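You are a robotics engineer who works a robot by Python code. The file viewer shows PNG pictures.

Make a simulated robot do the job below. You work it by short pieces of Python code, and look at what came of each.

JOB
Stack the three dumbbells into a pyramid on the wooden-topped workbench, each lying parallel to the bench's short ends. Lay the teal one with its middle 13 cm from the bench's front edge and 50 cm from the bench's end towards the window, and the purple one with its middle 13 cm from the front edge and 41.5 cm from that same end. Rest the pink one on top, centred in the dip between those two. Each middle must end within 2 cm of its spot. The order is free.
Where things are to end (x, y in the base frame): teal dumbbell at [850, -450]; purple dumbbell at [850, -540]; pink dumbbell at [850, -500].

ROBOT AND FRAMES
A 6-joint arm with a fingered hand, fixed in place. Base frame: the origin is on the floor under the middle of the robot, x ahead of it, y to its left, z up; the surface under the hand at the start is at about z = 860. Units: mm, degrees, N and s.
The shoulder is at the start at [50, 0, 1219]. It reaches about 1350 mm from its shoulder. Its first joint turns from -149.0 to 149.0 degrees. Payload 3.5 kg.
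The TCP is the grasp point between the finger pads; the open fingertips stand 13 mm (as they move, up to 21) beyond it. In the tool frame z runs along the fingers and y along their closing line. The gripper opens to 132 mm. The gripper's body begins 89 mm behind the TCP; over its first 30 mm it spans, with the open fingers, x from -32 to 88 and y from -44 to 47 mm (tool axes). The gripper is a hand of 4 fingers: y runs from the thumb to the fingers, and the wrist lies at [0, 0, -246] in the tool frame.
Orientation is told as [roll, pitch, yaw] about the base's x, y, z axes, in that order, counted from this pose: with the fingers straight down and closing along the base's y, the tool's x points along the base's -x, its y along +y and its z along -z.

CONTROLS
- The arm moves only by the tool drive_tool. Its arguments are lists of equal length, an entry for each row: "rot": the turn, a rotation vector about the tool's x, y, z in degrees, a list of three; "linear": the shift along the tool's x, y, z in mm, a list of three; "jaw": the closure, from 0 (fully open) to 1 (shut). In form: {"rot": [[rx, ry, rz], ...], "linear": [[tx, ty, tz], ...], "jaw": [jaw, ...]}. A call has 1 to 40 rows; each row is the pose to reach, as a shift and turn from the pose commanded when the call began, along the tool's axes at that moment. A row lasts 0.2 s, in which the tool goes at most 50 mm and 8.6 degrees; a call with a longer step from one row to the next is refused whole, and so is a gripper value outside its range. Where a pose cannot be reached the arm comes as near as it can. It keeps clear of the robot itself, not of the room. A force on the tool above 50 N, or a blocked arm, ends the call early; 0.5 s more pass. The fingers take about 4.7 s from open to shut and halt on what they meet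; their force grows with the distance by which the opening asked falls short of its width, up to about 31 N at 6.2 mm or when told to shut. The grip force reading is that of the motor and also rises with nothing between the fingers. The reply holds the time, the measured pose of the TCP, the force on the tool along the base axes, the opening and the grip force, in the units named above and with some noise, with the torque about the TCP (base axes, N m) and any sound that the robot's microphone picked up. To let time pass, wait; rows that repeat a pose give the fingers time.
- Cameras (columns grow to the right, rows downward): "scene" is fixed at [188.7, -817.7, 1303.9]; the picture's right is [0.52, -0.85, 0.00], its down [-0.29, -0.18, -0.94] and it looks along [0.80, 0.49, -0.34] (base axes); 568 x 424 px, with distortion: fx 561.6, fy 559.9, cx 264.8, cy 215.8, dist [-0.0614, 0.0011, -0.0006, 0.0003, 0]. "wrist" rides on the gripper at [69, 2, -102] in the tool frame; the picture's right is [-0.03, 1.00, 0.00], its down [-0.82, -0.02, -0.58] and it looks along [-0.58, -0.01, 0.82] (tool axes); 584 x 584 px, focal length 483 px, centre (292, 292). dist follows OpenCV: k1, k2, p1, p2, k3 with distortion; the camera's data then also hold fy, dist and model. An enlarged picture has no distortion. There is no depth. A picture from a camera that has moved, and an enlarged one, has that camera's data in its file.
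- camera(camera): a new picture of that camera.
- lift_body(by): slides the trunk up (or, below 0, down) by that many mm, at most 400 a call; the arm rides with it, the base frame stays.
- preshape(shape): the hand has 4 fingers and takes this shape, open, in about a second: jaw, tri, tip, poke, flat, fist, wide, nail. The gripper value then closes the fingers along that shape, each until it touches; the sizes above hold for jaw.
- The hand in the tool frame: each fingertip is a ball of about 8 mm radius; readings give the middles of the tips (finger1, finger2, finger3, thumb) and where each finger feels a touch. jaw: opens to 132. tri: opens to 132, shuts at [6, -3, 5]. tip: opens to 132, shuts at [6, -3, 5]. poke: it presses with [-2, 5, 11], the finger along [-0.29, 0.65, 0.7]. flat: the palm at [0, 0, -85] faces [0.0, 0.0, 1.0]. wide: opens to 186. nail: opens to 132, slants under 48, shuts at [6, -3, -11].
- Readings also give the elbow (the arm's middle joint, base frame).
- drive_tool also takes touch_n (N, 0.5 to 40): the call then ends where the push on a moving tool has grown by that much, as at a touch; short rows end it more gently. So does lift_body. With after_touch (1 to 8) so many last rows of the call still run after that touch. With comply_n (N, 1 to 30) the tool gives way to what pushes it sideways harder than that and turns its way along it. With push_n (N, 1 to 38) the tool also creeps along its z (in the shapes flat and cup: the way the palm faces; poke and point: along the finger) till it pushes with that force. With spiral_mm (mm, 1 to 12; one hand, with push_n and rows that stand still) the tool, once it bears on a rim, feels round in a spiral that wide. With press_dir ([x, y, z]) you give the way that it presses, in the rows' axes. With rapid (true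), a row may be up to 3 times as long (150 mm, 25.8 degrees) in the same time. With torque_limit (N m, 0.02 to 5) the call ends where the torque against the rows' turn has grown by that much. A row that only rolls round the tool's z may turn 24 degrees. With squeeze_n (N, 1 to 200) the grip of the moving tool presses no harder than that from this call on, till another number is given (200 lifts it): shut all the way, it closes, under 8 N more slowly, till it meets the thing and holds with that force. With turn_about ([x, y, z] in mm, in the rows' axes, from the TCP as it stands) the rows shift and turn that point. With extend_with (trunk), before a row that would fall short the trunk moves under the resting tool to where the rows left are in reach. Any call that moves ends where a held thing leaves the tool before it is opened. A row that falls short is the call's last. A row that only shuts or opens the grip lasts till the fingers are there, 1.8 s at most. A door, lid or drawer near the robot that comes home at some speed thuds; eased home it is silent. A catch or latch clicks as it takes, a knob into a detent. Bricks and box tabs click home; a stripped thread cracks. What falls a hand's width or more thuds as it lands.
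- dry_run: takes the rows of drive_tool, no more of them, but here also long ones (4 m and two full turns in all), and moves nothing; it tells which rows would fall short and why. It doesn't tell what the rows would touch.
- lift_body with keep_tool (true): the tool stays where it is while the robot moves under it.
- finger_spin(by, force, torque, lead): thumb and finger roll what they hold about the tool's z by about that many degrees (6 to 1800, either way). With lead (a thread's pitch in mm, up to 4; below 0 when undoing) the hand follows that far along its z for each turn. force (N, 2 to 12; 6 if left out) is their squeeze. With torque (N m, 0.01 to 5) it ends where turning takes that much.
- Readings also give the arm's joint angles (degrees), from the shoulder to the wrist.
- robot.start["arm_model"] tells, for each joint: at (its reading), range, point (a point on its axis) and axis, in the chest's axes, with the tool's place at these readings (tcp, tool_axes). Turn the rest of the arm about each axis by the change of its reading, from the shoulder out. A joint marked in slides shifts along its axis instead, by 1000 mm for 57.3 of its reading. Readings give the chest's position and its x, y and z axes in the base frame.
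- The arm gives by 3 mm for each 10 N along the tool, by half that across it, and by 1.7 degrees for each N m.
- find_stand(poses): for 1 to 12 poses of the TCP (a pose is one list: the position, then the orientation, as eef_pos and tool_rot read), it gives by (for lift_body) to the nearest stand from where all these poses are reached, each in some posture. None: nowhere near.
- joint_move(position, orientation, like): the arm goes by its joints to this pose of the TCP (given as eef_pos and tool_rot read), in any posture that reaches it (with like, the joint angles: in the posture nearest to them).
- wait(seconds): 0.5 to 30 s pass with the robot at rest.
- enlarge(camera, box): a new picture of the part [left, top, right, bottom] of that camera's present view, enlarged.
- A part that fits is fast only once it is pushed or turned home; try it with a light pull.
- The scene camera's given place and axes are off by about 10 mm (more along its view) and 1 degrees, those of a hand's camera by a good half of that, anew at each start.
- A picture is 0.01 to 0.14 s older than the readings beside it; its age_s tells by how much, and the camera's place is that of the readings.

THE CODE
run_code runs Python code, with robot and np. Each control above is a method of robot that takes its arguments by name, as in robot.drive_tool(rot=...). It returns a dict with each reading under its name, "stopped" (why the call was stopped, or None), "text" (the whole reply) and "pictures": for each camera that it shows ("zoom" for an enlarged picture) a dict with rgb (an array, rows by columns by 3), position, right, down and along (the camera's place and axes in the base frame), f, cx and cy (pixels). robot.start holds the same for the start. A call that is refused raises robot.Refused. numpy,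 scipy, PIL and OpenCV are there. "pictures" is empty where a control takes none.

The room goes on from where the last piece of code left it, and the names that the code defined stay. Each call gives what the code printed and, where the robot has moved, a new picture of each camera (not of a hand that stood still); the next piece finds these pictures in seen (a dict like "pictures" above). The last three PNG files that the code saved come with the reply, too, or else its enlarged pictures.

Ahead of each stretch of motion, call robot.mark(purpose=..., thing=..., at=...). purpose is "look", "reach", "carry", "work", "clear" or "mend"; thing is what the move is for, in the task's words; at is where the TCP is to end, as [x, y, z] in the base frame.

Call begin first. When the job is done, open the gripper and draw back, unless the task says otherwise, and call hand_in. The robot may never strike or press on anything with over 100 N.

Request:
begin()

```text
The code runs in /workdir/runs/start0.
clock: 0.0
eef_pos: [959.8, 102.2, 973.1]
tool_rot: [0.0, 0.1, 0.0]
force: [-0.5, 0.0, 0.1]
wrist_torque: [0.01, 0.0, 0.03]
finger_gap: 131.9
finger_force: 0.1
shape: jaw
fingertips: [[18.6, 73.7, 5.3], [-17.9, 73.9, 4.9], [-18.2, -73.7, 4.8], [18.4, -73.1, 5.8]]
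joint angles: [-6.5, 0.0, 9.9, 15.0, 0.0, -90.0, -83.5]
elbow: [861.6, 91.9, 1220.4]
trunk travel left (down, up): [-884.0, 86.0]
chest position: [0.3, -0.3, 1218.7]
chest axes: [[1.0, 0.0, 0.0], [0.0, 1.0, 0.0], [0.0, 0.0, 1.0]]
at 0 s; pictures: scene, wrist
```

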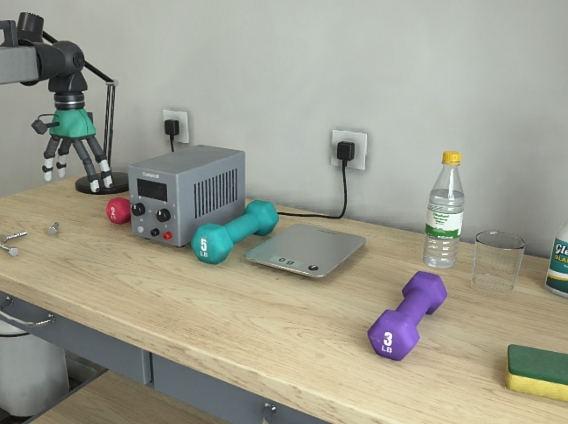

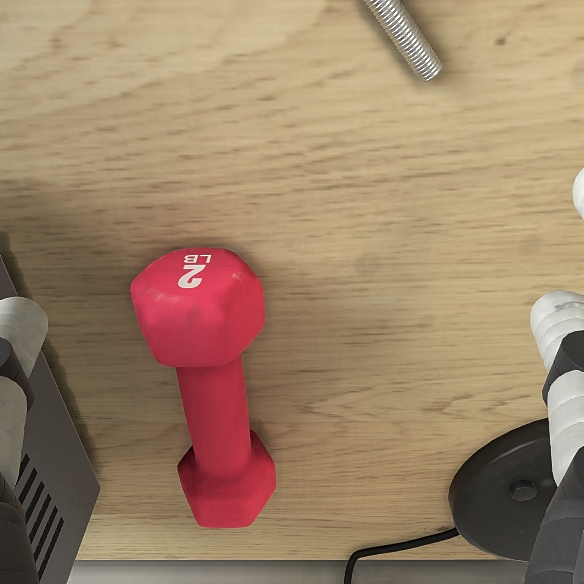

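```python
import json
s=robot.start
print({k:v for k,v in s.items() if k not in('pictures',)})
for k,p in s['pictures'].items():
    print(k,{a:b for a,b in p.items() if a!='rgb'})
from PIL import Image
Z={}
for n,b in dict(teal=[170,170,310,275],purple=[340,255,480,375],full=[0,0,568,424]).items():
    r=robot.enlarge(camera='scene',box=b)
    p=r['pictures']['zoom'];Z[n]=p
    print(n,p['rgb'].shape,{a:b for a,b in p.items() if a!='rgb'})
    Image.fromarray(p['rgb']).save(n+'.png')
```

```text
{'stopped': None, 'text': 'clock: 0.0\neef_pos: [959.8, 102.2, 973.1]\ntool_rot: [0.0, 0.1, 0.0]\nforce: [-0.5, 0.0, 0.1]\nwrist_torque: [0.01, 0.0, 0.03]\nfinger_gap: 131.9\nfinger_force: 0.1\nshape: jaw\nfingertips: [[18.6, 73.7, 5.3], [-17.9, 73.9, 4.9], [-18.2, -73.7, 4.8], [18.4, -73.1, 5.8]]\njoint angles: [-6.5, 0.0, 9.9, 15.0, 0.0, -90.0, -83.5]\nelbow: [861.6, 91.9, 1220.4]\ntrunk travel left (down, up): [-884.0, 86.0]\nchest position: [0.3, -0.3, 1218.7]\nchest axes: [[1.0, 0.0, 0.0], [0.0, 1.0, 0.0], [0.0, 0.0, 1.0]]', 'clock': 0.0, 'eef_pos': [959.8, 102.2, 973.1], 'tool_rot': [0.0, 0.1, 0.0], 'force': [-0.5, 0.0, 0.1], 'wrist_torque': [0.01, 0.0, 0.03], 'finger_gap': 131.9, 'finger_force': 0.1, 'shape': 'jaw', 'fingertips': [[18.6, 73.7, 5.3], [-17.9, 73.9, 4.9], [-18.2, -73.7, 4.8], [18.4, -73.1, 5.8]], 'joint angles': [-6.5, 0.0, 9.9, 15.0, 0.0, -90.0, -83.5], 'elbow': [861.6, 91.9, 1220.4], 'trunk travel left (down, up)': [-884.0, 86.0], 'chest position': [0.3, -0.3, 1218.7], 'chest axes': [[1.0, 0.0, 0.0], [0.0, 1.0, 0.0], [0.0, 0.0, 1.0]], 'arm_model': {'at': [-6.45, 0.01, 9.93, 15.01, -0.01, -90.0, -83.55], 'range': [[-147.0, 147.0], [0.0, 0.0], [0.0, 18.0], [0.0, 18.0], [-164.0, 164.0], [-115.0, 115.0], [-172.0, 172.0]], 'point': [[50.0, 0.0, -110.0], [50.0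, 0.0, 0.0], [580.0, 60.0, 0.0], [860.1, 91.6, 0.0], [860.1, 91.6, 0.0], [959.5, 102.9, 0.0], [959.5, 102.9, -65.0]], 'axis': [[0.0, 0.0, -1.0], [0.0, 0.0, 0.0], [0.9937, 0.1124, 0.0], [0.9937, 0.1124, 0.0], [0.9937, 0.1124, 0.0], [0.1124, -0.9937, 0.0001], [0.0, -0.0001, -1.0]], 'slides': [False, False, True, True, False, False, False], 'tcp': [959.5, 102.9, -246.3], 'tool_axes': [[-1.0, -0.0001, 0.0], [-0.0001, 1.0, -0.0001], [0.0, -0.0001, -1.0]]}}
scene {'position': array([ 188.7, -817.7, 1303.9]), 'right': array([ 0.523 , -0.8523,  0.    ]), 'down': array([-0.2865, -0.1758, -0.9418]), 'along': array([ 0.8027,  0.4926, -0.3361]), 'f': 561.6, 'cx': 264.8, 'cy': 215.8, 'fy': 559.9, 'dist': array([-0.0614,  0.0011, -0.0006,  0.0003,  0.    ]), 'model': 'radial', 'age_s': 0.081}
wrist {'position': array([ 890.9,  105.4, 1074.4]), 'right': array([ 2.580e-02,  9.997e-01, -9.000e-04]), 'down': array([ 0.8165, -0.0205,  0.5771]), 'along': array([ 0.5769, -0.0156, -0.8167]), 'f': 483.2, 'cx': 292.0, 'cy': 292.0, 'age_s': 0.03}
teal (421, 568, 3) {'position': array([ 188.7, -817.7, 1303.9]), 'right': array([ 0.523 , -0.8523,  0.    ]), 'down': array([-0.2865, -0.1758, -0.9418]), 'along': array([ 0.8027,  0.4926, -0.3361]), 'f': 2240.8, 'cx': 383.2, 'cy': 183.4, 'age_s': 0.081}
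purple (421, 568, 3) {'position': array([ 188.7, -817.7, 1303.9]), 'right': array([ 0.523 , -0.8523,  0.    ]), 'down': array([-0.2865, -0.1758, -0.9418]), 'along': array([ 0.8027,  0.4926, -0.3361]), 'f': 1926.7, 'cx': -219.8, 'cy': -135.2, 'age_s': 0.081}
full (421, 568, 3) {'position': array([ 188.7, -817.7, 1303.9]), 'right': array([ 0.523 , -0.8523,  0.    ]), 'down': array([-0.2865, -0.1758, -0.9418]), 'along': array([ 0.8027,  0.4926, -0.3361]), 'f': 540.8, 'cx': 265.3, 'cy': 214.1, 'age_s': 0.081}
at 0 s; pictures: teal.png, purple.png, full.png
```

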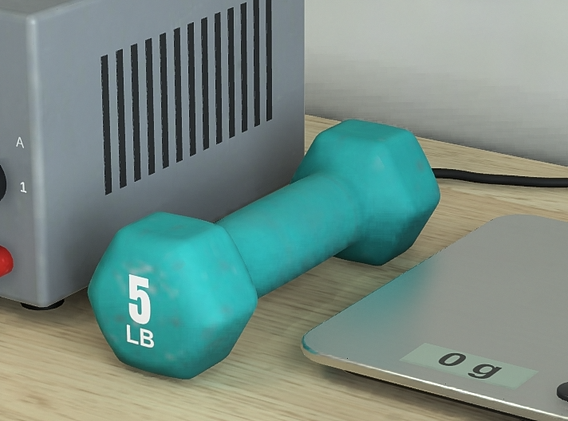

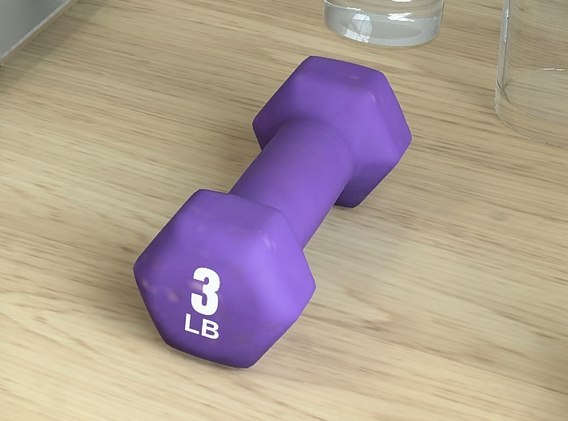

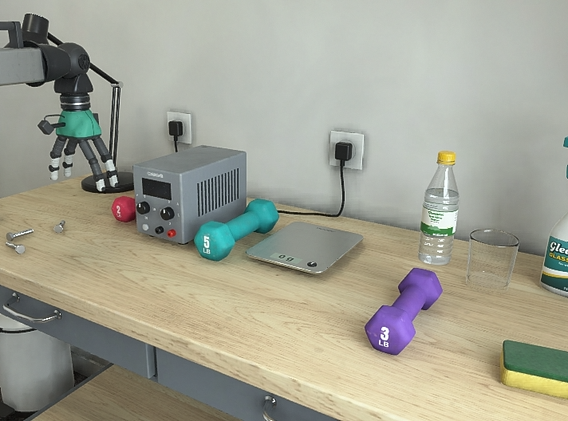

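```python
import cv2
from scipy.spatial.transform import Rotation as Rot
def ray(p,u,v):
    if 'dist' in p:
        K=np.array([[p['f'],0,p['cx']],[0,p['fy'],p['cy']],[0,0,1]])
        x,y=cv2.undistortPoints(np.array([[[u,v]]],float),K,np.array(p['dist']))[0,0]
    else:
        x=(u-p['cx'])/p['f'];y=(v-p['cy'])/p['f']
    return np.array(p['along'])+x*np.array(p['right'])+y*np.array(p['down'])
def bp(p,u,v,z):
    d=ray(p,u,v);o=np.array(p['position']);return o+d*(z-o[2])/d[2]
def proj(p,P):
    P=np.atleast_2d(P)-np.array(p['position'])
    c=np.stack([P@p['right'],P@p['down'],P@p['along']],1)
    if 'dist' in p:
        K=np.array([[p['f'],0,p['cx']],[0,p['fy'],p['cy']],[0,0,1]])
        return cv2.projectPoints(c,np.zeros(3),np.zeros(3),K,np.array(p['dist']))[0][:,0]
    return np.stack([p['cx']+p['f']*c[:,0]/c[:,2],p['cy']+p['f']*c[:,1]/c[:,2]],1)
S0=s['pictures']['scene'];W0=s['pictures']['wrist']
np.set_printoptions(precision=1,suppress=True)
print('edge',[bp(S0,u,v,860) for u,v in[(0,277),(150,333),(370,420)]])
print('back',[bp(S0,u,v,860) for u,v in[(285,206),(410,232),(540,258)]])
print('teal',bp(Z['teal'],172,295,895),bp(Z['teal'],368,192,895))
print('purple',bp(Z['purple'],225,278,890),bp(Z['purple'],333,130,890))
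print('pink',bp(W0,198,305,885),bp(W0,226,478,885), bp(S0,119,210,885))
print('psu bottom',[bp(S0,u,v,865) for u,v in[(132,235),(180,247),(245,215)]])
for z in (960,980,1000):print('psu top',z,[bp(S0,u,v,z) for u,v in[(128,165),(176,174),(245,151),(200,145)]])
print('scale',[bp(S0,u,v,875) for u,v in[(244,256),(318,279),(367,238),(297,223)]])
print('sponge',[bp(S0,u,v,860) for u,v in[(506,389),(567,402)]],bp(S0,509,345,890))
print('bottle',bp(S0,439,262,860),'glass',bp(S0,493,284,860))
print('targets',proj(S0,[[850,-450,860],[850,-540,860]]))
for n,b in dict(pink=[70,160,190,250],hand=[0,70,160,200]).items():
    r=robot.enlarge(camera='scene',box=b)
    p=r['pictures']['zoom'];Z[n]=p
    Image.fromarray(p['rgb']).save(n+'.png')
r=robot.enlarge(camera='wrist',box=[50,230,360,540]);Z['pinkw']=r['pictures']['zoom'];Image.fromarray(Z['pinkw']['rgb']).save('pinkw.png')
```

```text
edge [array([712.8,  69.7, 860. ]), array([ 716. , -293.7,  860. ]), array([ 705.7, -644.7,  860. ])]
back [array([1336.6, -171.9,  860. ]), array([1324.6, -492.6,  860. ]), array([1320.3, -757.9,  860. ])]
teal [ 977.8 -215.4  895. ] [1149.3 -218.6  895. ]
purple [ 851.8 -619.1  890. ] [1000.4 -618.8  890. ]
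pink [1031.3   55.6  885. ] [1173.7   54.4  885. ] [1047.8  102.2  885. ]
psu bottom [array([985. ,   2.6, 865. ]), array([ 987.7, -127. ,  865. ]), array([1217.5, -132.1,  865. ])]
psu top 960 [array([1151.5,  167.5,  960. ]), array([1148.2,   11.7,  960. ]), array([1427. ,    4.9,  960. ]), array([1423.5,  155.2,  960. ])]
psu top 980 [array([1095.5,  110.2,  980. ]), array([1092.4,  -36.5,  980. ]), array([1354.9,  -42.9,  980. ]), array([1351.7,   98.6,  980. ])]
psu top 1000 [array([1039.5,   52.9, 1000. ]), array([1036.6,  -84.7, 1000. ]), array([1282.9,  -90.8, 1000. ]), array([1279.9,   42. , 1000. ])]
scale [array([ 998.9, -274.3,  875. ]), array([ 983.3, -437.9,  875. ]), array([1206.8, -438.6,  875. ]), array([1209.8, -273.9,  875. ])]
sponge [array([ 848.7, -772.4,  860. ]), array([ 859.2, -843.4,  860. ])] [ 906.9 -761.9  890. ]
bottle [1198.  -590.6  860. ] glass [1152.9 -699.2  860. ]
targets [[285.9 322.1]
 [339.6 338.5]]
at 0 s; pictures: pink.png, hand.png, pinkw.png
```

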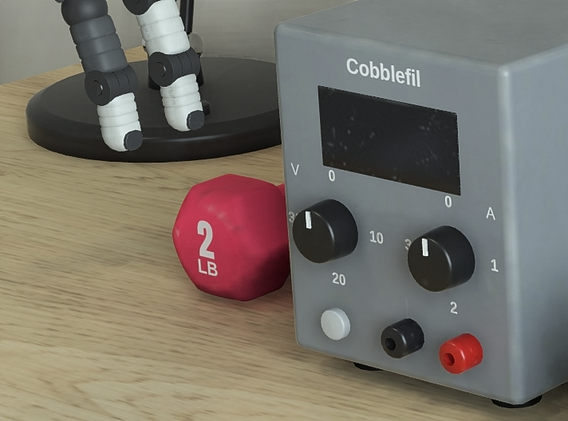

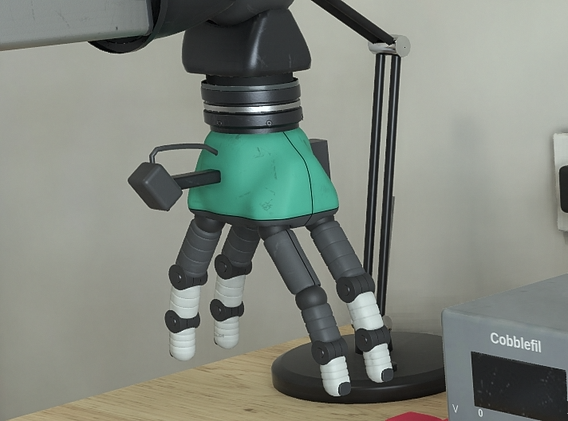

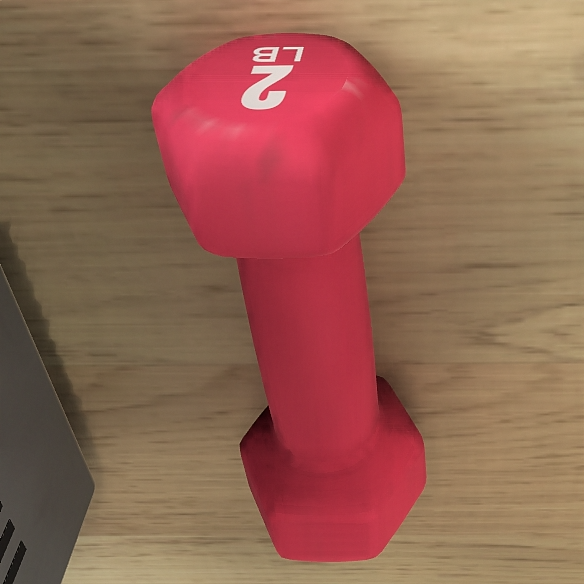

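```python
R0=np.diag([-1.,1,-1])
def Rof(rpy): return Rot.from_euler('xyz',rpy,degrees=True).as_matrix()@R0
tips=np.array(s['eef_pos'])+np.array(s['fingertips'])@Rof(s['tool_rot']).T
print(tips,proj(Z['hand'],tips),proj(Z['pink'],tips))
def tri(obs):
    A=np.zeros((3,3));b=np.zeros(3)
    for p,u,v in obs:
        d=ray(p,u,v);d/=np.linalg.norm(d);M=np.eye(3)-np.outer(d,d);A+=M;b+=M@np.array(p['position'])
    X=np.linalg.solve(A,b)
    return X,[ (proj(p,X)[0]-[u,v]) for p,u,v in obs]
print(tri([(Z['pink'],206,241),(Z['pinkw'],266,88)]))
print(tri([(Z['pink'],208,267),(Z['pinkw'],278,55)]))
for n,b in dict(screws=[0,200,100,275],psu=[110,130,290,265],front=[0,260,284,424]).items():
    r=robot.enlarge(camera='scene',box=b)
    p=r['pictures']['zoom'];Z[n]=p
    Image.fromarray(p['rgb']).save(n+'.png')
```

```text
[[941.2 175.9 967.8]
 [977.7 176.1 968.2]
 [978.   28.5 968.3]
 [941.4  29.1 967.3]] [[209.2 362.8]
 [252.3 349.8]
 [405.9 381.6]
 [363.1 397. ]] [[-64.7 102. ]
 [ -1.7  83. ]
 [222.8 129.5]
 [160.3 152. ]]
(array([996.8,  62.4, 906.3]), [array([ 5.9, -5.3]), array([  6.5, -15.3])])
(array([996.7,  62.8, 893.1]), [array([ 5.6, -4.8]), array([  5.9, -13.5])])
at 0 s; pictures: screws.png, psu.png, front.png
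```

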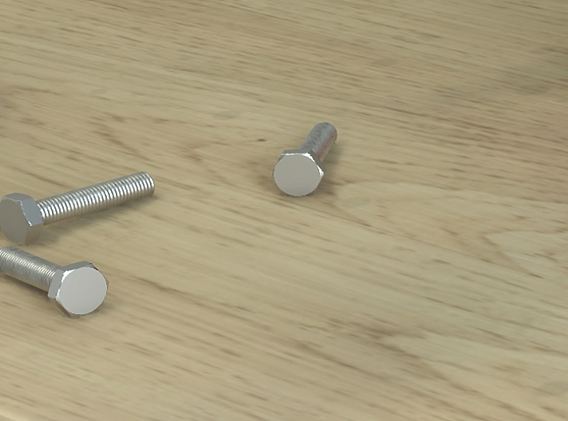

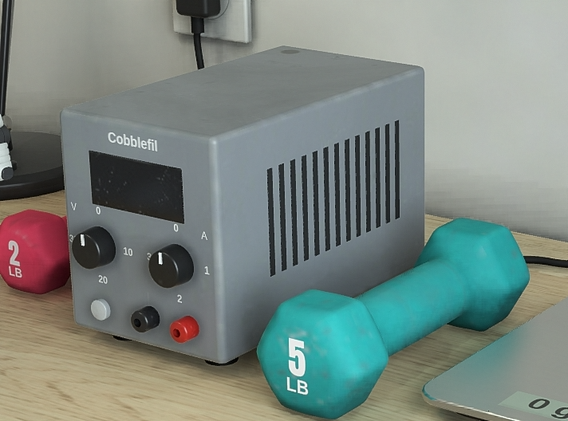

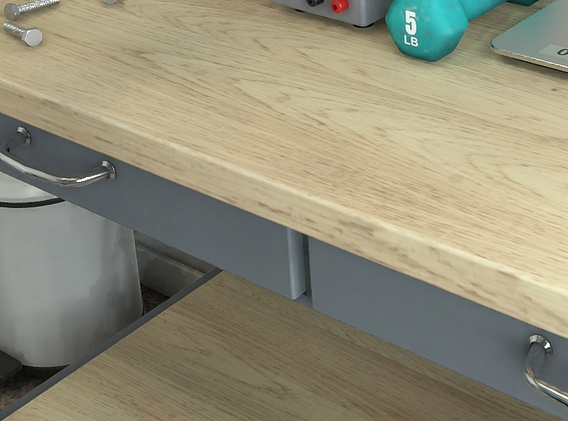

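```python
for lin in ([[0,0,-30]],[[0,0,-80]],[[0,0,40]],[[0,0,90]],[[60,-150,-40],[60,-335,-40],[-100,-335,0],[-100,-335,88]]):
    r=robot.dry_run(rot=[[0,0,0]]*len(lin),linear=lin,jaw=[0]*len(lin));print(lin,r['text'])
print(robot.find_stand(poses=[[1060,-235,885,0,0,0],[1060,-235,970,0,0,0]])['text'])
for n,b in dict(lamp=[0,0,180,135],right=[400,130,568,300]).items():
    r=robot.enlarge(camera='scene',box=b)
    p=r['pictures']['zoom'];Z[n]=p
    Image.fromarray(p['rgb']).save(n+'.png')
```

```text
[[0, 0, -30]] would fall short: row 1 (row 1: the arm can't take that pose from this posture; short by 30.0 mm and 0.0 degrees; no clear posture reaches the last pose from here; with extend_with the robot looks for a place from which the rows are in reach)
fingertips at the last pose, as now bent (base frame): [[941.0, 177.0, 998.0], [977.0, 177.0, 998.0], [977.0, 29.0, 998.0], [941.0, 29.0, 998.0]]
[[0, 0, -80]] would fall short: row 1 (row 1: the arm can't take that pose from this posture; short by 80.0 mm and 0.0 degrees; no clear posture reaches the last pose from here; with extend_with the robot looks for a place from which the rows are in reach)
fingertips at the last pose, as now bent (base frame): [[941.0, 177.0, 1048.0], [977.0, 177.0, 1048.0], [977.0, 29.0, 1048.0], [941.0, 29.0, 1048.0]]
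[[0, 0, 40]] would fall short: row 1 (row 1: the arm can't take that pose from this posture; short by 40.0 mm and 0.0 degrees; no clear posture reaches the last pose from here; with extend_with the robot looks for a place from which the rows are in reach)
fingertips at the last pose, as now bent (base frame): [[941.0, 177.0, 928.0], [977.0, 177.0, 928.0], [977.0, 29.0, 928.0], [941.0, 29.0, 928.0]]
[[0, 0, 90]] would fall short: row 1 (row 1: the arm can't take that pose from this posture; short by 90.0 mm and 0.0 degrees; no clear posture reaches the last pose from here; with extend_with the robot looks for a place from which the rows are in reach)
fingertips at the last pose, as now bent (base frame): [[941.0, 177.0, 878.0], [977.0, 177.0, 878.0], [977.0, 29.0, 878.0], [941.0, 29.0, 878.0]]
[[60, -150, -40], [60, -335, -40], [-100, -335, 0], [-100, -335, 88]] would fall short: row 1, 2, 3, 4 (row 1: the arm can't take that pose from this posture; short by 162.0 mm and 0.0 degrees; no clear posture reaches the last pose from here; with extend_with the robot looks for a place from which the rows are in reach)
fingertips at the last pose, as now bent (base frame): [[1041.0, -158.0, 880.0], [1077.0, -158.0, 880.0], [1078.0, -306.0, 880.0], [1042.0, -306.0, 880.0]]
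by: None
at 0 s; pictures: scene, wrist, lamp.png, right.png
```

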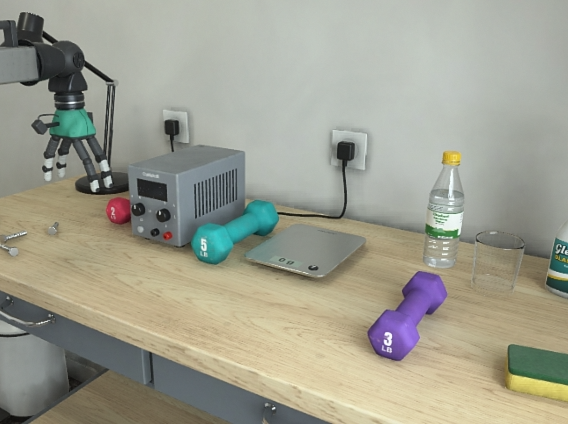

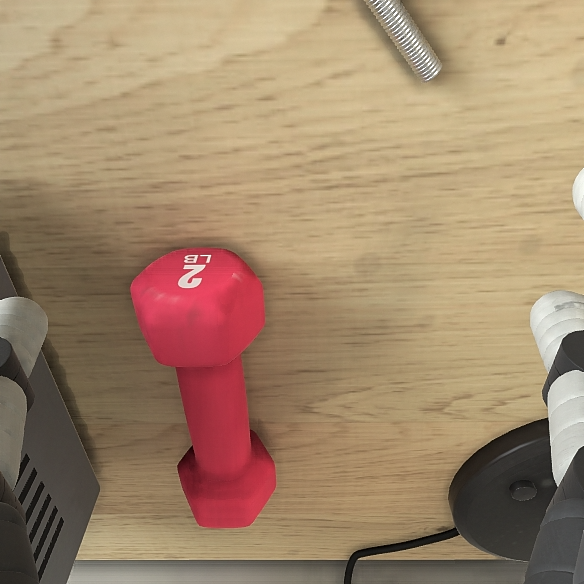

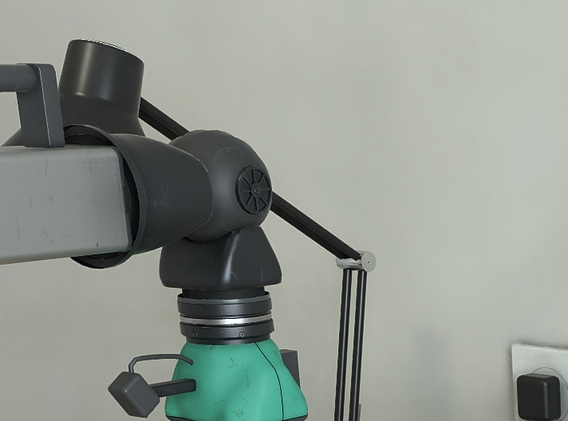

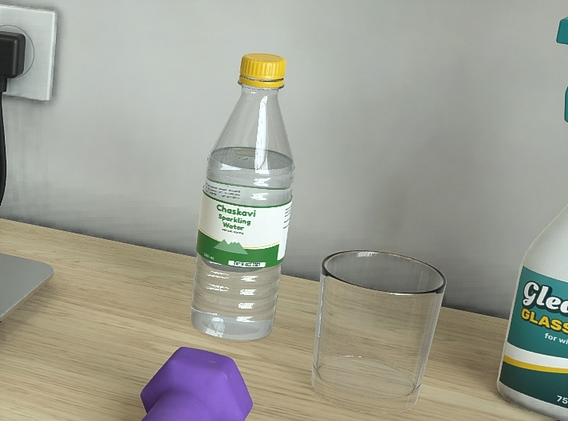

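```python
from scipy.optimize import least_squares
def corr(p,x):
    q=dict(p);R=Rot.from_rotvec(np.radians(x[3:6])).as_matrix()
    q['position']=np.array(p['position'])+x[:3]
    for k in('right','down','along'):q[k]=R@np.array(p[k])
    return q
tp=np.array([(182,349),(226,338),(338,384),(380,370)],float)
def res(x):
    r=list(((proj(corr(Z['hand'],x),tips)-tp)/2).ravel())
    r+=list(x[:3]/8)+list(x[3:6]/0.7)
    for u,v in[(0,85),(284,188),(568,291)]:
        r.append((bp(corr(Z['front'],x),u,v,860)[0]-721)/4)
    return r
xs=least_squares(res,np.zeros(6)).x;print(np.round(xs,2).tolist(),np.array(res(xs)))
P=corr(Z['psu'],xs)
print('psu bottom',[bp(P,u,v,868) for u,v in[(74,325),(222,364)]])
for z in (1005,1015,1025):print('psu top',z,[bp(P,u,v,z) for u,v in[(61,109),(213,139),(424,67),(283,46)]])
print('knob',bp(P,158,270,935),bp(P,180,332,893))
T=corr(Z['teal'],xs)
print('teal',bp(T,172,295,895),bp(T,368,192,895), 'bottom',bp(T,122,362,860),bp(T,188,379,860),bp(T,380,265,860))
print('psu side from wrist',bp(W0,100,490,868),bp(W0,3,258,868))
lin=[[70,-80,0],[70,-260,0],[0,-337,0],[-110,-337,0]]
r=robot.dry_run(rot=[[0,0,0]]*len(lin),linear=lin,jaw=[0]*len(lin));print(r['text'])
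```

```text
[-8.48, -0.13, 6.94, -0.88, -0.02, -0.89] [  0.1   0.5  -0.3  -0.4  21.1  -6.6 -21.2   8.   -1.1  -0.    0.9  -1.3
  -0.   -1.3  -2.3  -1.2  -0.5]
psu bottom [array([977.7, -28.6, 868. ]), array([ 978.8, -154.7,  868. ])]
psu top 1005 [array([1015.3,    5.9, 1005. ]), array([1013.7, -126.1, 1005. ]), array([1253.5, -132.8, 1005. ]), array([1251.1,   -3.4, 1005. ])]
psu top 1015 [array([ 988.,  -21., 1015.]), array([ 986.4, -148.8, 1015. ]), array([1218.4, -155.2, 1015. ]), array([1216. ,  -30.1, 1015. ])]
psu top 1025 [array([ 960.7,  -47.9, 1025. ]), array([ 959.2, -171.4, 1025. ]), array([1183.3, -177.6, 1025. ]), array([1181. ,  -56.7, 1025. ])]
knob [ 953.  -128.1  935. ] [ 959.7 -137.5  893. ]
teal [ 975.  -236.8  895. ] [1146.  -242.5  895. ] bottom [ 962.2 -215.8  860. ] [ 963.4 -253.6  860. ] [1134.6 -257.3  860. ]
psu side from wrist [1211.7  -44.5  868. ] [1012.3  -42.1  868. ]
every row is in reach
fingertips at the last pose, as now bent (base frame): [[1051.0, -160.0, 968.0], [1087.0, -160.0, 968.0], [1088.0, -308.0, 968.0], [1052.0, -308.0, 968.0]]
at 0 s; pictures: scene, wrist
```

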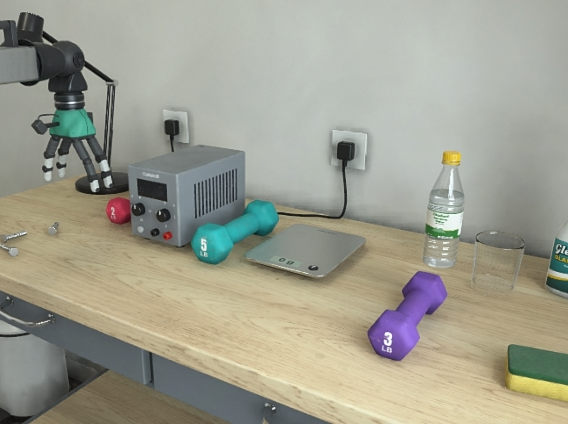

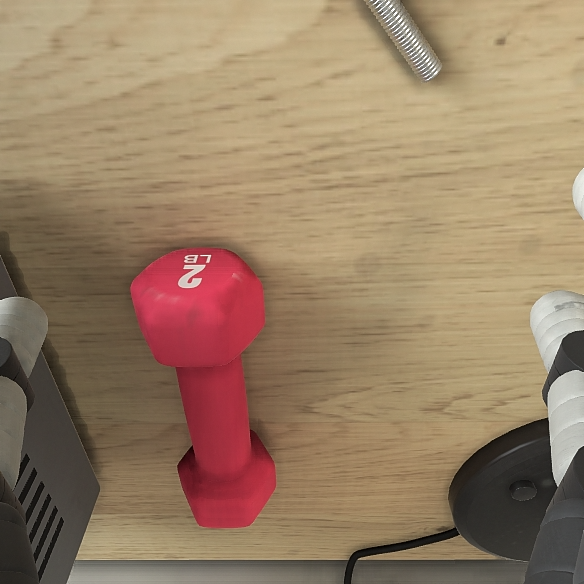

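```python
tp=np.array([(182,349),(226,338),(380,370),(338,384)],float)
xs=least_squares(res,np.zeros(6)).x;print(np.round(xs,2).tolist(),np.array(res(xs)))
from scipy.interpolate import splprep,splev,PchipInterpolator
cmd=dict(p=np.array([959.6,102.6]),yaw=0.,jaw=0.)
def rows(way,yaw=None,jaw=None,v=35,n=None,jfrac=1.0):
    """level path through xy waypoints, eased; v = peak mm per row"""
    pts=np.vstack([cmd['p']]+[np.array(w,float) for w in way])
    yaw=cmd['yaw'] if yaw is None else yaw; jaw=cmd['jaw'] if jaw is None else jaw
    d=np.r_[0,np.cumsum(np.linalg.norm(np.diff(pts,axis=0),axis=1)+1e-6)]
    f=PchipInterpolator(d,pts);u=np.linspace(0,d[-1],500);Q=f(u)
    L=np.r_[0,np.cumsum(np.linalg.norm(np.diff(Q,axis=0),axis=1)+1e-9)]
    if n is None:n=max(2,int(np.ceil(L[-1]/v*1.3)),int(np.ceil(abs(yaw-cmd['yaw'])/5)))
    t=(np.arange(n)+.5)/n;w=np.minimum(1,np.minimum(t,1-t)/0.22);e=np.cumsum(w)/w.sum()
    XY=np.stack([np.interp(e*L[-1],L,Q[:,i]) for i in(0,1)],1)
    R=Rof([0,0,cmd['yaw']])
    lin=[(R.T@np.r_[q-cmd['p'],0]).tolist() for q in XY]
    rot=[[0,0,float(-(yaw-cmd['yaw'])*a)] for a in e]
    jw=[float(cmd['jaw']+(jaw-cmd['jaw'])*min(1,(i+1)/n/jfrac)) for i in range(n)]
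    return dict(rot=rot,linear=lin,jaw=jw),dict(p=pts[-1],yaw=yaw,jaw=jaw),XY
def show(r):
    print(r['text'] if r['stopped'] else '\n'.join(l for l in r['text'].split('\n') if not l.startswith(('chest','elbow','shape'))));print('--')
def go(way,yaw=None,jaw=None,v=35,n=None,jfrac=1.0,**kw):
    a,c,XY=rows(way,yaw,jaw,v,n,jfrac)
    r=robot.drive_tool(**a,**kw);show(r)
    if r['stopped']:
        cmd['p']=np.array(r['eef_pos'][:2]);cmd['yaw']=r['tool_rot'][2];raise RuntimeError(r['stopped'])
    cmd.update(c);return r
way=[(912,68),(890,0),(888,-150),(905,-218),(955,-243)]
print(rows(way,jaw=.47,v=42)[2])
robot.mark(purpose='reach',thing='teal dumbbell',at=[1060,-243,888])
r=go(way,jaw=.47,v=42,jfrac=.8)
```

```text
[7.59, 1.19, -1.57, -0.4, 0.2, -0.47] [-0.1  0.6 -0.2 -0.4  0.4 -0.2 -0.4  0.6  0.9  0.1 -0.2 -0.6  0.3 -0.7
 -1.2 -0.4  0.1]
[[ 953.1   99.8]
 [ 934.6   89.6]
 [ 910.    64.7]
 [ 894.5   27.5]
 [ 889.7  -12.4]
 [ 888.8  -52.8]
 [ 888.3  -93.2]
 [ 888.  -133.6]
 [ 890.2 -173.9]
 [ 901.9 -212.4]
 [ 928.  -234.9]
 [ 948.1 -241.5]
 [ 955.  -243. ]]
clock: 3.1
eef_pos: [954.4, -242.4, 972.4]
tool_rot: [0.0, 0.1, 0.0]
force: [-0.5, -0.6, -0.7]
wrist_torque: [0.01, 0.01, 0.02]
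finger_gap: 62.7
finger_force: 0.0
fingertips: [[17.5, 38.0, 5.5], [-18.7, 37.8, 4.4], [-17.5, -38.2, 4.8], [18.0, -41.1, 5.0]]
joint angles: [15.0, 0.0, 10.8, 15.4, 0.0, -90.0, -105.1]
joints allow a turn about the tool's z of: [270.0, -60.0]
trunk travel left (down, up): [-884.0, 86.0]
--
at 3 s; pictures: scene, wrist
```

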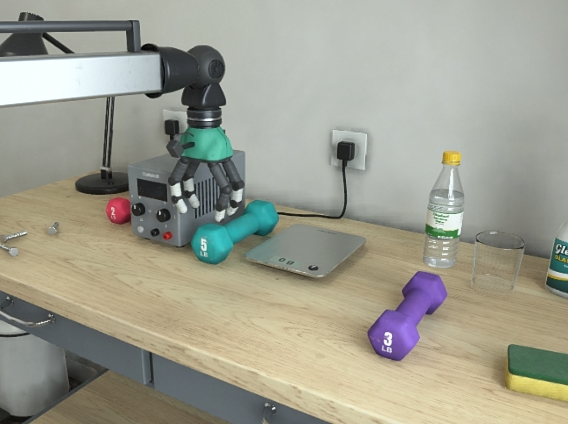

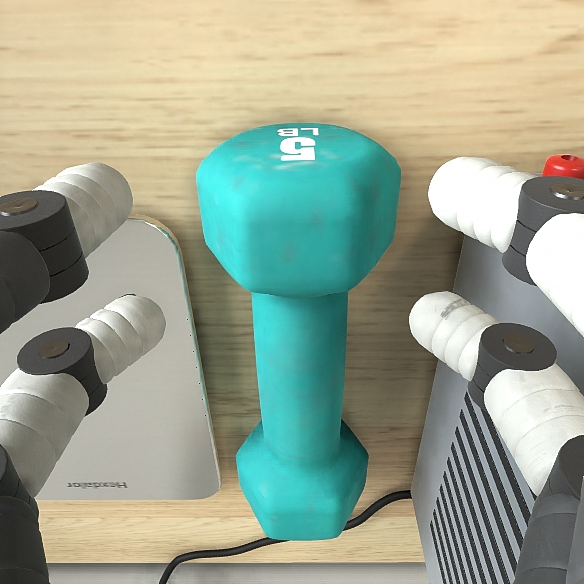

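```python
W1=seen['wrist'];r1=r
rr=robot.enlarge(camera='scene',box=[150,120,290,230]);Z['hand1']=rr['pictures']['zoom'];Image.fromarray(Z['hand1']['rgb']).save('hand1.png')
from scipy.spatial import ConvexHull
from scipy import ndimage as ndi
def mask(p,col):
    h=cv2.cvtColor(p['rgb'],cv2.COLOR_RGB2HSV).astype(int);H,S,V=h[...,0],h[...,1],h[...,2]
    m={'teal':(H>78)&(H<100)&(S>110)&(V>30),'purple':(H>125)&(H<150)&(S>80)&(V>25),'pink':((H>163)|(H<2))&(S>120)&(V>35)}[col]
    m=ndi.binary_opening(m,iterations=1);l,n=ndi.label(m);k=np.argmax(np.bincount(l.ravel())[1:])+1
    return ndi.binary_fill_holes(l==k)
def contour(p,col,keep=None,N=120):
    c=max(cv2.findContours(mask(p,col).astype(np.uint8),cv2.RETR_EXTERNAL,cv2.CHAIN_APPROX_NONE)[0],key=len)[:,0].astype(float)
    h,w=p['rgb'].shape[:2];c=c[(c[:,0]>2)&(c[:,1]>2)&(c[:,0]<w-3)&(c[:,1]<h-3)]
    if keep is not None:c=c[keep(c)]
    return c[np.linspace(0,len(c)-1,N).astype(int)]
ang=np.radians(np.arange(0,360,10.))
def parts(C,Rm,sh):
    A,a,b,ci,co,ki,ko,rh,rc=sh   # apothem, head inner/outer, chamfers, end scales, handle radius, corner cut
    hexr=np.minimum(A/np.cos((ang%(np.pi/3))-np.pi/6),A*rc)
    ring=lambda x,r:np.stack([np.full(len(ang),x),r*np.cos(ang),r*np.sin(ang)],1)
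    out=[np.vstack([ring(sg*a,hexr*ki),ring(sg*(a+ci),hexr),ring(sg*(b-co),hexr),ring(sg*b,hexr*ko)]) for sg in(-1,1)]
    out.append(np.vstack([ring(-a-3,rh),ring(a+3,rh)]))
    return [o@Rm.T+C for o in out]
def sd(p,prt,c):
    D=[]
    for o in prt:
        e=ConvexHull(proj(p,o)).equations;D.append((c@e[:,:2].T+e[:,2]).max(1))
    return np.min(D,0)+0.5
def Rz(a):return Rot.from_euler('z',a,degrees=True).as_matrix()
def draw(p,prt,c,name):
    im=p['rgb'].copy()
    for o in prt:
        q=proj(p,o);cv2.polylines(im,[np.round(q[ConvexHull(q).vertices]).astype(np.int32)],True,(255,255,0),1)
    for u in c:cv2.circle(im,(int(u[0]),int(u[1])),1,(0,0,255),-1)
    Image.fromarray(im).save(name)
obs=[('teal',Z['teal'],'s',contour(Z['teal'],'teal')),('teal',W1,'w',contour(W1,'teal')),
     ('pink',W0,'w',contour(W0,'pink')),('pink',Z['pink'],'s',contour(Z['pink'],'pink',lambda c:c[:,0]<272,50)),
     ('purple',Z['purple'],'s',contour(Z['purple'],'purple'))]
names=['teal','purple','pink']
x0=np.r_[xs,np.zeros(6),860,
 [1060,-240,0,35,55,110,8,10,.8,.8,19,1.13],[925,-630,0,30,50,95,7,9,.8,.8,18,1.13],[1100,55,0,25,50,90,6,8,.8,.8,15,1.13]]
def unpack(x,n):
    q=x[13+12*names.index(n):][:12];return parts(np.array([q[0],q[1],x[12]+q[3]]),Rz(q[2]),q[3:])
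tipobs=[(Z['hand'],tips,tp)]
def resall(x):
    r=[]
    for p,T_,uv in tipobs:r+=list(((proj(corr(p,x[:6]),T_)-uv)/1.5).ravel())
    r+=list(x[:3]/8)+list(x[3:6]/0.7)+list(x[6:9]/3.5)+list(x[9:12]/0.4)+[(x[12]-860)/4]
    for u,v in[(0,85),(284,188),(568,291)]:r.append((bp(corr(Z['front'],x[:6]),u,v,x[12])[0]-720)/6)
    for n,p,k,c in obs:r+=list(sd(corr(p,x[:6] if k=='s' else x[6:12]),unpack(x,n),c)/3)
    for i in range(3):
        q=x[13+12*i:][:12];r+=list((q[6:10]-x0[13+12*i:][6:10])/[4,4,.15,.15])+[(q[11]-1.13)/.02]
    return np.array(r)
sol=least_squares(resall,x0,loss='soft_l1',x_scale='jac',max_nfev=40);X=sol.x
def rep(X):
    print('scene',np.round(X[:6],2).tolist(),'wrist',np.round(X[6:12],2).tolist(),'table',X[12])
    for i,n in enumerate(names):print(n,np.round(X[13+12*i:][:12],2).tolist())
rep(X);print(np.sqrt(np.mean(sol.fun**2)))
draw(corr(W1,X[6:12]),unpack(X,'teal'),obs[1][3],'f1.png');draw(corr(Z['teal'],X[:6]),unpack(X,'teal'),obs[0][3],'f2.png')
```

```text
scene [-0.76, -7.42, -3.71, -0.51, -0.3, -0.39] wrist [5.03, 1.66, -3.71, 0.06, -0.12, 0.07] table 860.5165764483716
teal [1060.25, -238.88, -0.3, 34.28, 65.89, 109.44, 5.61, 9.31, 0.93, 0.82, 21.39, 1.12]
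purple [925.35, -635.33, -0.22, 29.74, 54.9, 94.48, 7.0, 8.67, 0.8, 0.85, 18.67, 1.13]
pink [1100.29, 59.32, -0.14, 27.06, 49.95, 87.22, 6.75, 7.44, 0.87, 0.77, 17.03, 1.13]
0.24572145722548666
at 3 s; pictures: hand1.png, f1.png, f2.png
```

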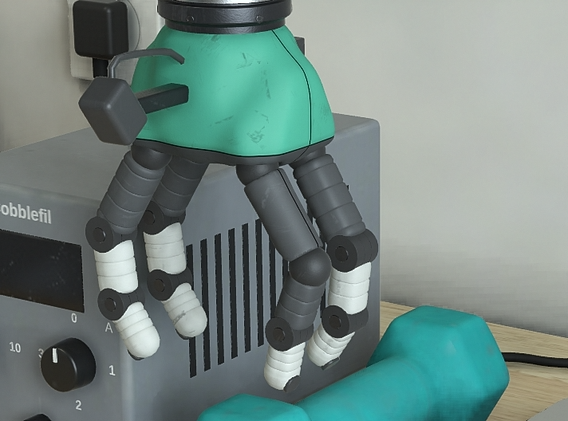

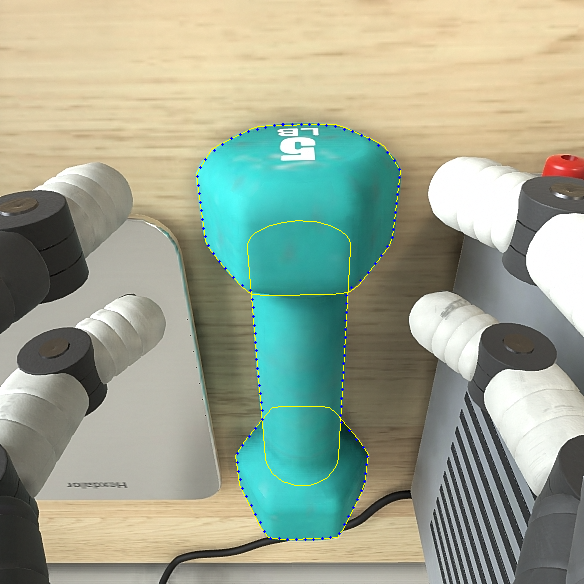

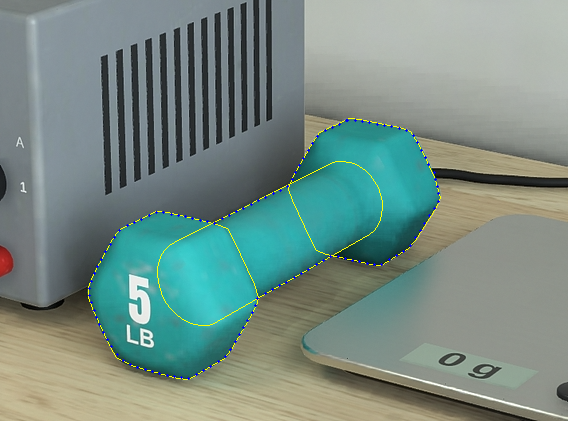

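```python
def tipsof(r):return np.array(r['eef_pos'])+np.array(r['fingertips'])@Rof(r['tool_rot']).T
t1=tipsof(r1)
print(proj(W1,t1),proj(corr(W1,X[6:12]),t1),proj(corr(Z['hand1'],X[:6]),t1))
print({k:v for k,v in W1.items() if k!='rgb'})
im=cv2.resize(W1['rgb'],None,fx=2,fy=2)
for cam,col in((W1,(255,0,0)),(corr(W1,X[6:12]),(0,0,255))):
    for T_,u in zip(t1,proj(cam,t1)):
        d=(T_-cam['position'])@cam['along'];cv2.circle(im,(int(2*u[0]),int(2*u[1])),int(2*8*483/d),col,1)
Image.fromarray(im[200:900]).save('f1.png')
Wc=corr(W1,X[6:12])
print('scale edge',[bp(Wc,u,v,876) for u,v in[(184,262),(220,485)]],'psu',[bp(Wc,u,v,868) for u,v in[(461,245),(411,495)]])
```

```text
[[449.1 203.5]
 [428.5 324.4]
 [157.8 325.5]
 [118.3 210.3]] [[448.9 189.3]
 [427.2 317.7]
 [144.3 318.8]
 [100.2 196.2]] [[145.9 343.3]
 [193.  321.1]
 [319.6 350.2]
 [280.8 373.1]]
{'position': array([ 886.7, -240.5, 1073.3]), 'right': array([ 0.,  1., -0.]), 'down': array([ 0.8, -0. ,  0.6]), 'along': array([ 0.6, -0. , -0.8]), 'f': 483.2, 'cx': 292.0, 'cy': 292.0, 'age_s': 0.022}
scale edge [array([1010.4, -292.5,  876. ]), array([1189.8, -295.5,  876. ])] psu [array([1009.1, -160.8,  868. ]), array([1218.1, -160.1,  868. ])]
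at 3 s; pictures: f1.png
```

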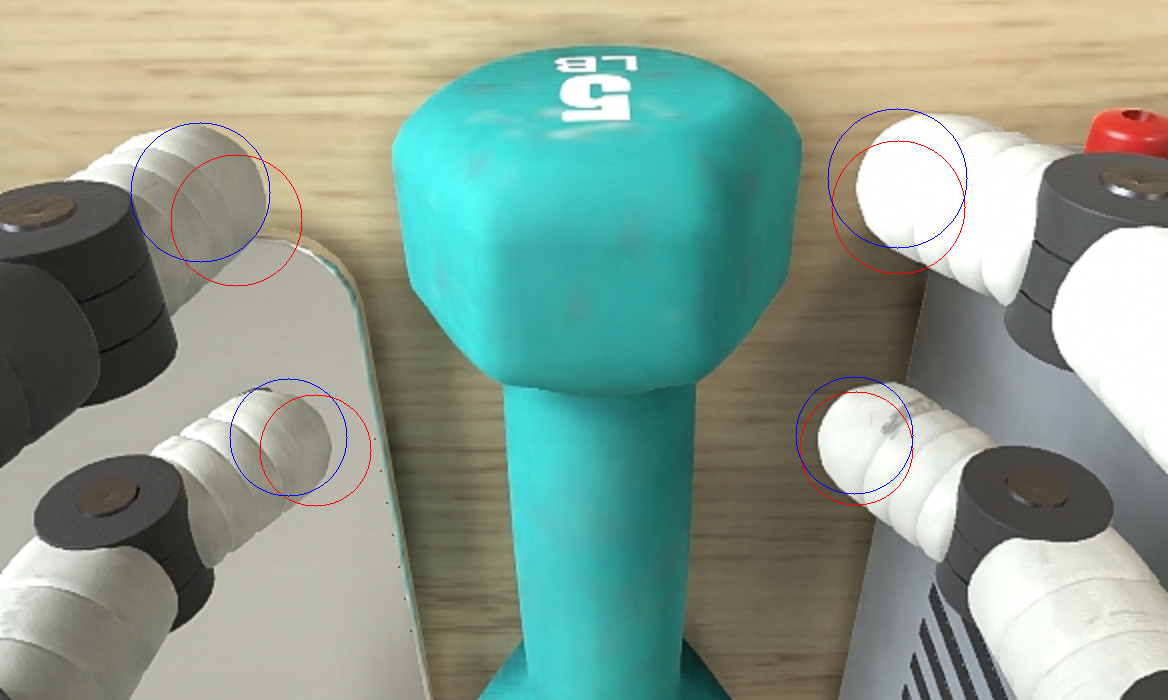

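```python
robot.mark(purpose='reach',thing='teal dumbbell',at=[1060,-239,882])
r=go([(1060.3,-239.5)],jaw=.55,v=35)
```

```text
clock: 4.5
eef_pos: [1059.7, -239.8, 973.0]
tool_rot: [0.0, 0.2, 0.0]
force: [-0.5, 0.0, -0.3]
wrist_torque: [0.0, -0.02, 0.02]
finger_gap: 59.3
finger_force: 0.0
fingertips: [[18.0, 37.0, 4.9], [-17.7, 37.4, 5.2], [-18.0, -36.6, 4.8], [17.9, -36.6, 4.6]]
joint angles: [13.3, 0.0, 13.8, 18.2, 0.0, -90.1, -103.3]
joints allow a turn about the tool's z of: [270.0, -60.0]
trunk travel left (down, up): [-884.0, 86.0]
--
at 4 s; pictures: scene, wrist
```

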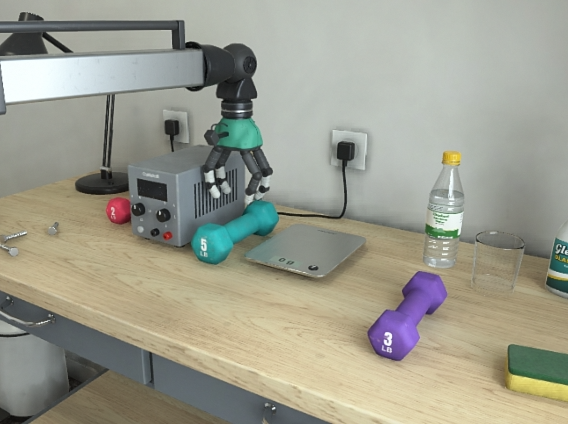

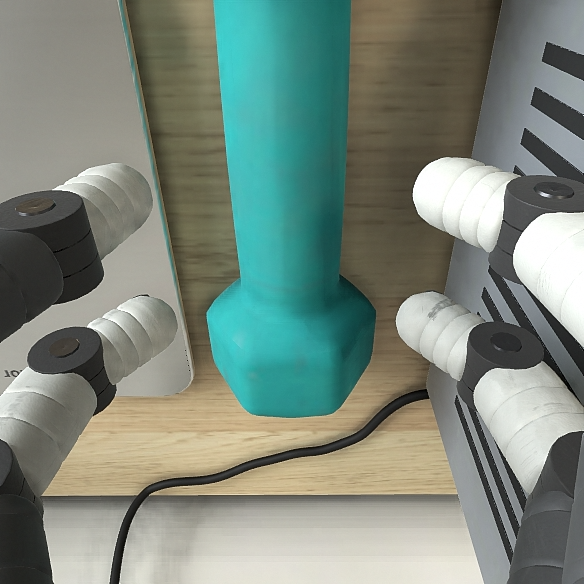

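```python
W2=seen['wrist'];r2=r
obs.append(('teal',W2,'w',contour(W2,'teal')))
wt=[(W2,tipsof(r2),np.array([(448,193),(425,320),(148,323),(117,197)],float))]
def resall2(x):
    r=list(resall(x))
    for p,T_,uv in wt:r+=list(((proj(corr(p,x[6:12]),T_)-uv)/2).ravel())
    return np.array(r)
sol=least_squares(resall2,X,loss='soft_l1',x_scale='jac',max_nfev=30);X=sol.x;rep(X);print(np.sqrt(np.mean(sol.fun**2)),sol.fun[-8:])
```

```text
scene [1.37, -9.73, -5.24, -0.43, -0.3, -0.27] wrist [4.61, 1.09, -4.64, -0.14, -0.21, 0.18] table 860.7222247290147
teal [1059.57, -239.75, -0.15, 34.13, 66.79, 109.04, 4.5, 9.14, 0.94, 0.83, 21.34, 1.12]
purple [924.62, -636.07, -0.1, 29.65, 54.71, 94.19, 7.0, 8.68, 0.8, 0.85, 18.61, 1.13]
pink [1099.53, 58.69, -0.07, 27.03, 49.99, 86.92, 6.66, 7.36, 0.87, 0.78, 16.97, 1.13]
0.256950058553083 [-0.7 -0.3  0.3 -1.4  0.2  0.2 -0.   1.4]
at 4 s; pictures: none, as the robot has not moved
```

```python
def lift(by,**kw):
    r=robot.lift_body(by=float(by),**kw);show(r);return r
def grip(j,n=1,**kw):
    r=robot.drive_tool(rot=[[0,0,0]]*n,linear=[[0,0,0]]*n,jaw=[j]*n,**kw);cmd['jaw']=j;show(r);return r
r=lift(-90,touch_n=8)
if not r['stopped']:
    r=grip(1.0,2)
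```

```text
clock: 10.6
eef_pos: [1059.9, -239.6, 881.9]
tool_rot: [0.0, 0.1, 0.0]
force: [-0.4, 0.7, -0.6]
wrist_torque: [0.01, 0.0, 0.0]
finger_gap: 59.3
finger_force: 0.0
fingertips: [[18.0, 37.0, 4.9], [-17.7, 37.4, 5.2], [-18.0, -36.6, 4.8], [17.9, -36.6, 4.6]]
joint angles: [13.3, 0.0, 13.8, 18.1, 0.0, -90.0, -103.3]
trunk travel left (down, up): [-794.0, 176.0]
--
clock: 12.7
eef_pos: [1061.2, -239.9, 880.2]
tool_rot: [0.1, 0.2, 0.0]
force: [0.2, -1.2, -14.1]
mean force: [-0.48, -0.17, -3.03]
wrist_torque: [-0.03, 0.01, 0.03]
finger_gap: 28.4
finger_force: 31.3
fingertips: [[17.5, 19.3, 3.9], [-17.9, 19.3, 3.6], [-18.3, -18.2, 2.9], [18.1, -18.9, 4.3]]
touch: [[18.1, 16.3, 1.2], [-17.8, 16.5, 0.6], [-17.7, -14.2, -0.4], [18.5, -18.1, -3.7]]
joint angles: [13.4, 0.0, 13.8, 18.1, 0.0, -90.0, -103.4]
joints allow a turn about the tool's z of: [270.0, -60.0]
trunk travel left (down, up): [-794.0, 176.0]
--
at 13 s; pictures: scene, wrist
```

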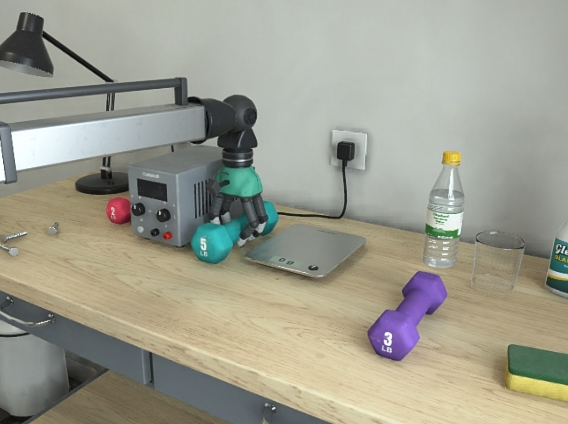

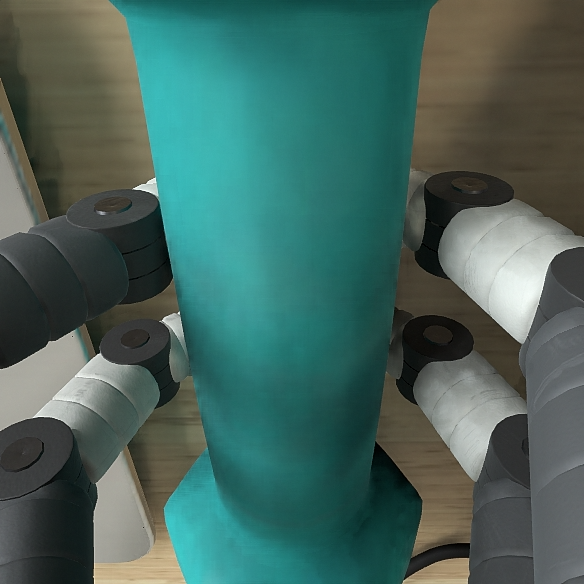

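```python
robot.mark(purpose='carry',thing='teal dumbbell',at=[850,-454,882])
r=lift(55)
```

```text
clock: 14.2
eef_pos: [1062.3, -239.7, 940.7]
tool_rot: [0.0, 0.1, 0.0]
force: [-0.8, -0.7, -22.3]
wrist_torque: [-0.03, -0.02, 0.01]
finger_gap: 28.4
finger_force: 31.4
fingertips: [[17.5, 19.3, 3.9], [-17.9, 19.3, 3.6], [-18.3, -18.2, 2.9], [18.1, -18.9, 4.3]]
touch: [[17.2, 16.6, 0.6], [-17.6, 15.8, 1.0], [-18.1, -14.4, 0.3], [17.7, -17.6, -4.3]]
joint angles: [13.3, 0.0, 13.8, 18.1, -0.1, -90.0, -103.3]
trunk travel left (down, up): [-849.0, 121.0]
--
at 14 s; pictures: scene, wrist
```

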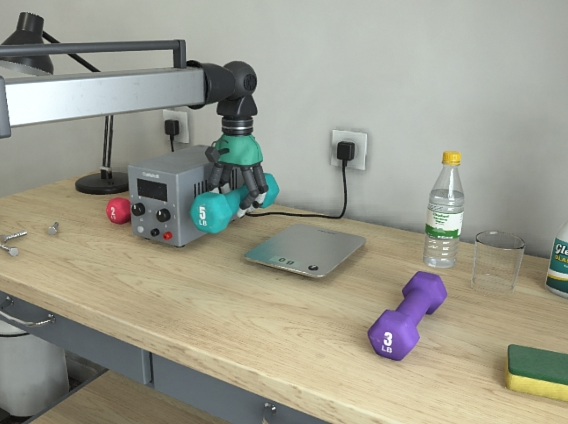

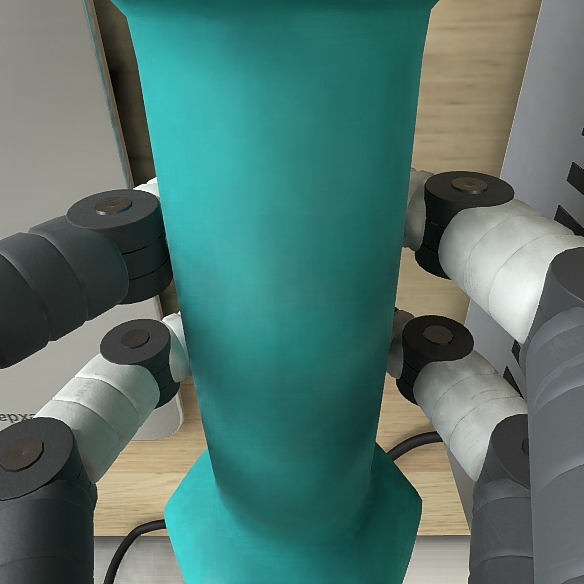

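```python
print('front',[bp(corr(Z['front'],X[:6]),u,v,X[12]) for u,v in[(0,85),(284,188),(568,291)]])
print('back',[bp(corr(W2,X[6:12]),u,v,X[12]) for u,v in[(60,495),(440,494)]])
r=go([(850,-453.7)],v=32)
```

```text
front [array([710.3,  43.5, 860.7]), array([ 714.9, -295.9,  860.7]), array([ 718.2, -540.1,  860.7])]
back [array([1328.2, -418.1,  860.7]), array([1332.5, -132.5,  860.7])]
clock: 17.6
eef_pos: [851.4, -454.8, 942.0]
tool_rot: [0.0, 0.1, 0.0]
force: [0.4, -0.3, -21.8]
wrist_torque: [-0.04, 0.01, 0.01]
finger_gap: 28.4
finger_force: 30.9
fingertips: [[17.5, 19.3, 3.9], [-17.9, 19.3, 3.6], [-18.3, -18.2, 2.9], [18.1, -18.9, 4.3]]
touch: [[17.0, 15.8, 1.4], [-17.3, 16.4, 0.6], [-18.5, -14.3, 0.5], [17.7, -18.0, -3.6]]
joint angles: [29.5, 0.0, 10.5, 14.7, 0.0, -90.0, -119.5]
joints allow a turn about the tool's z of: [290.0, -50.0]
trunk travel left (down, up): [-849.0, 121.0]
--
at 18 s; pictures: scene, wrist
```

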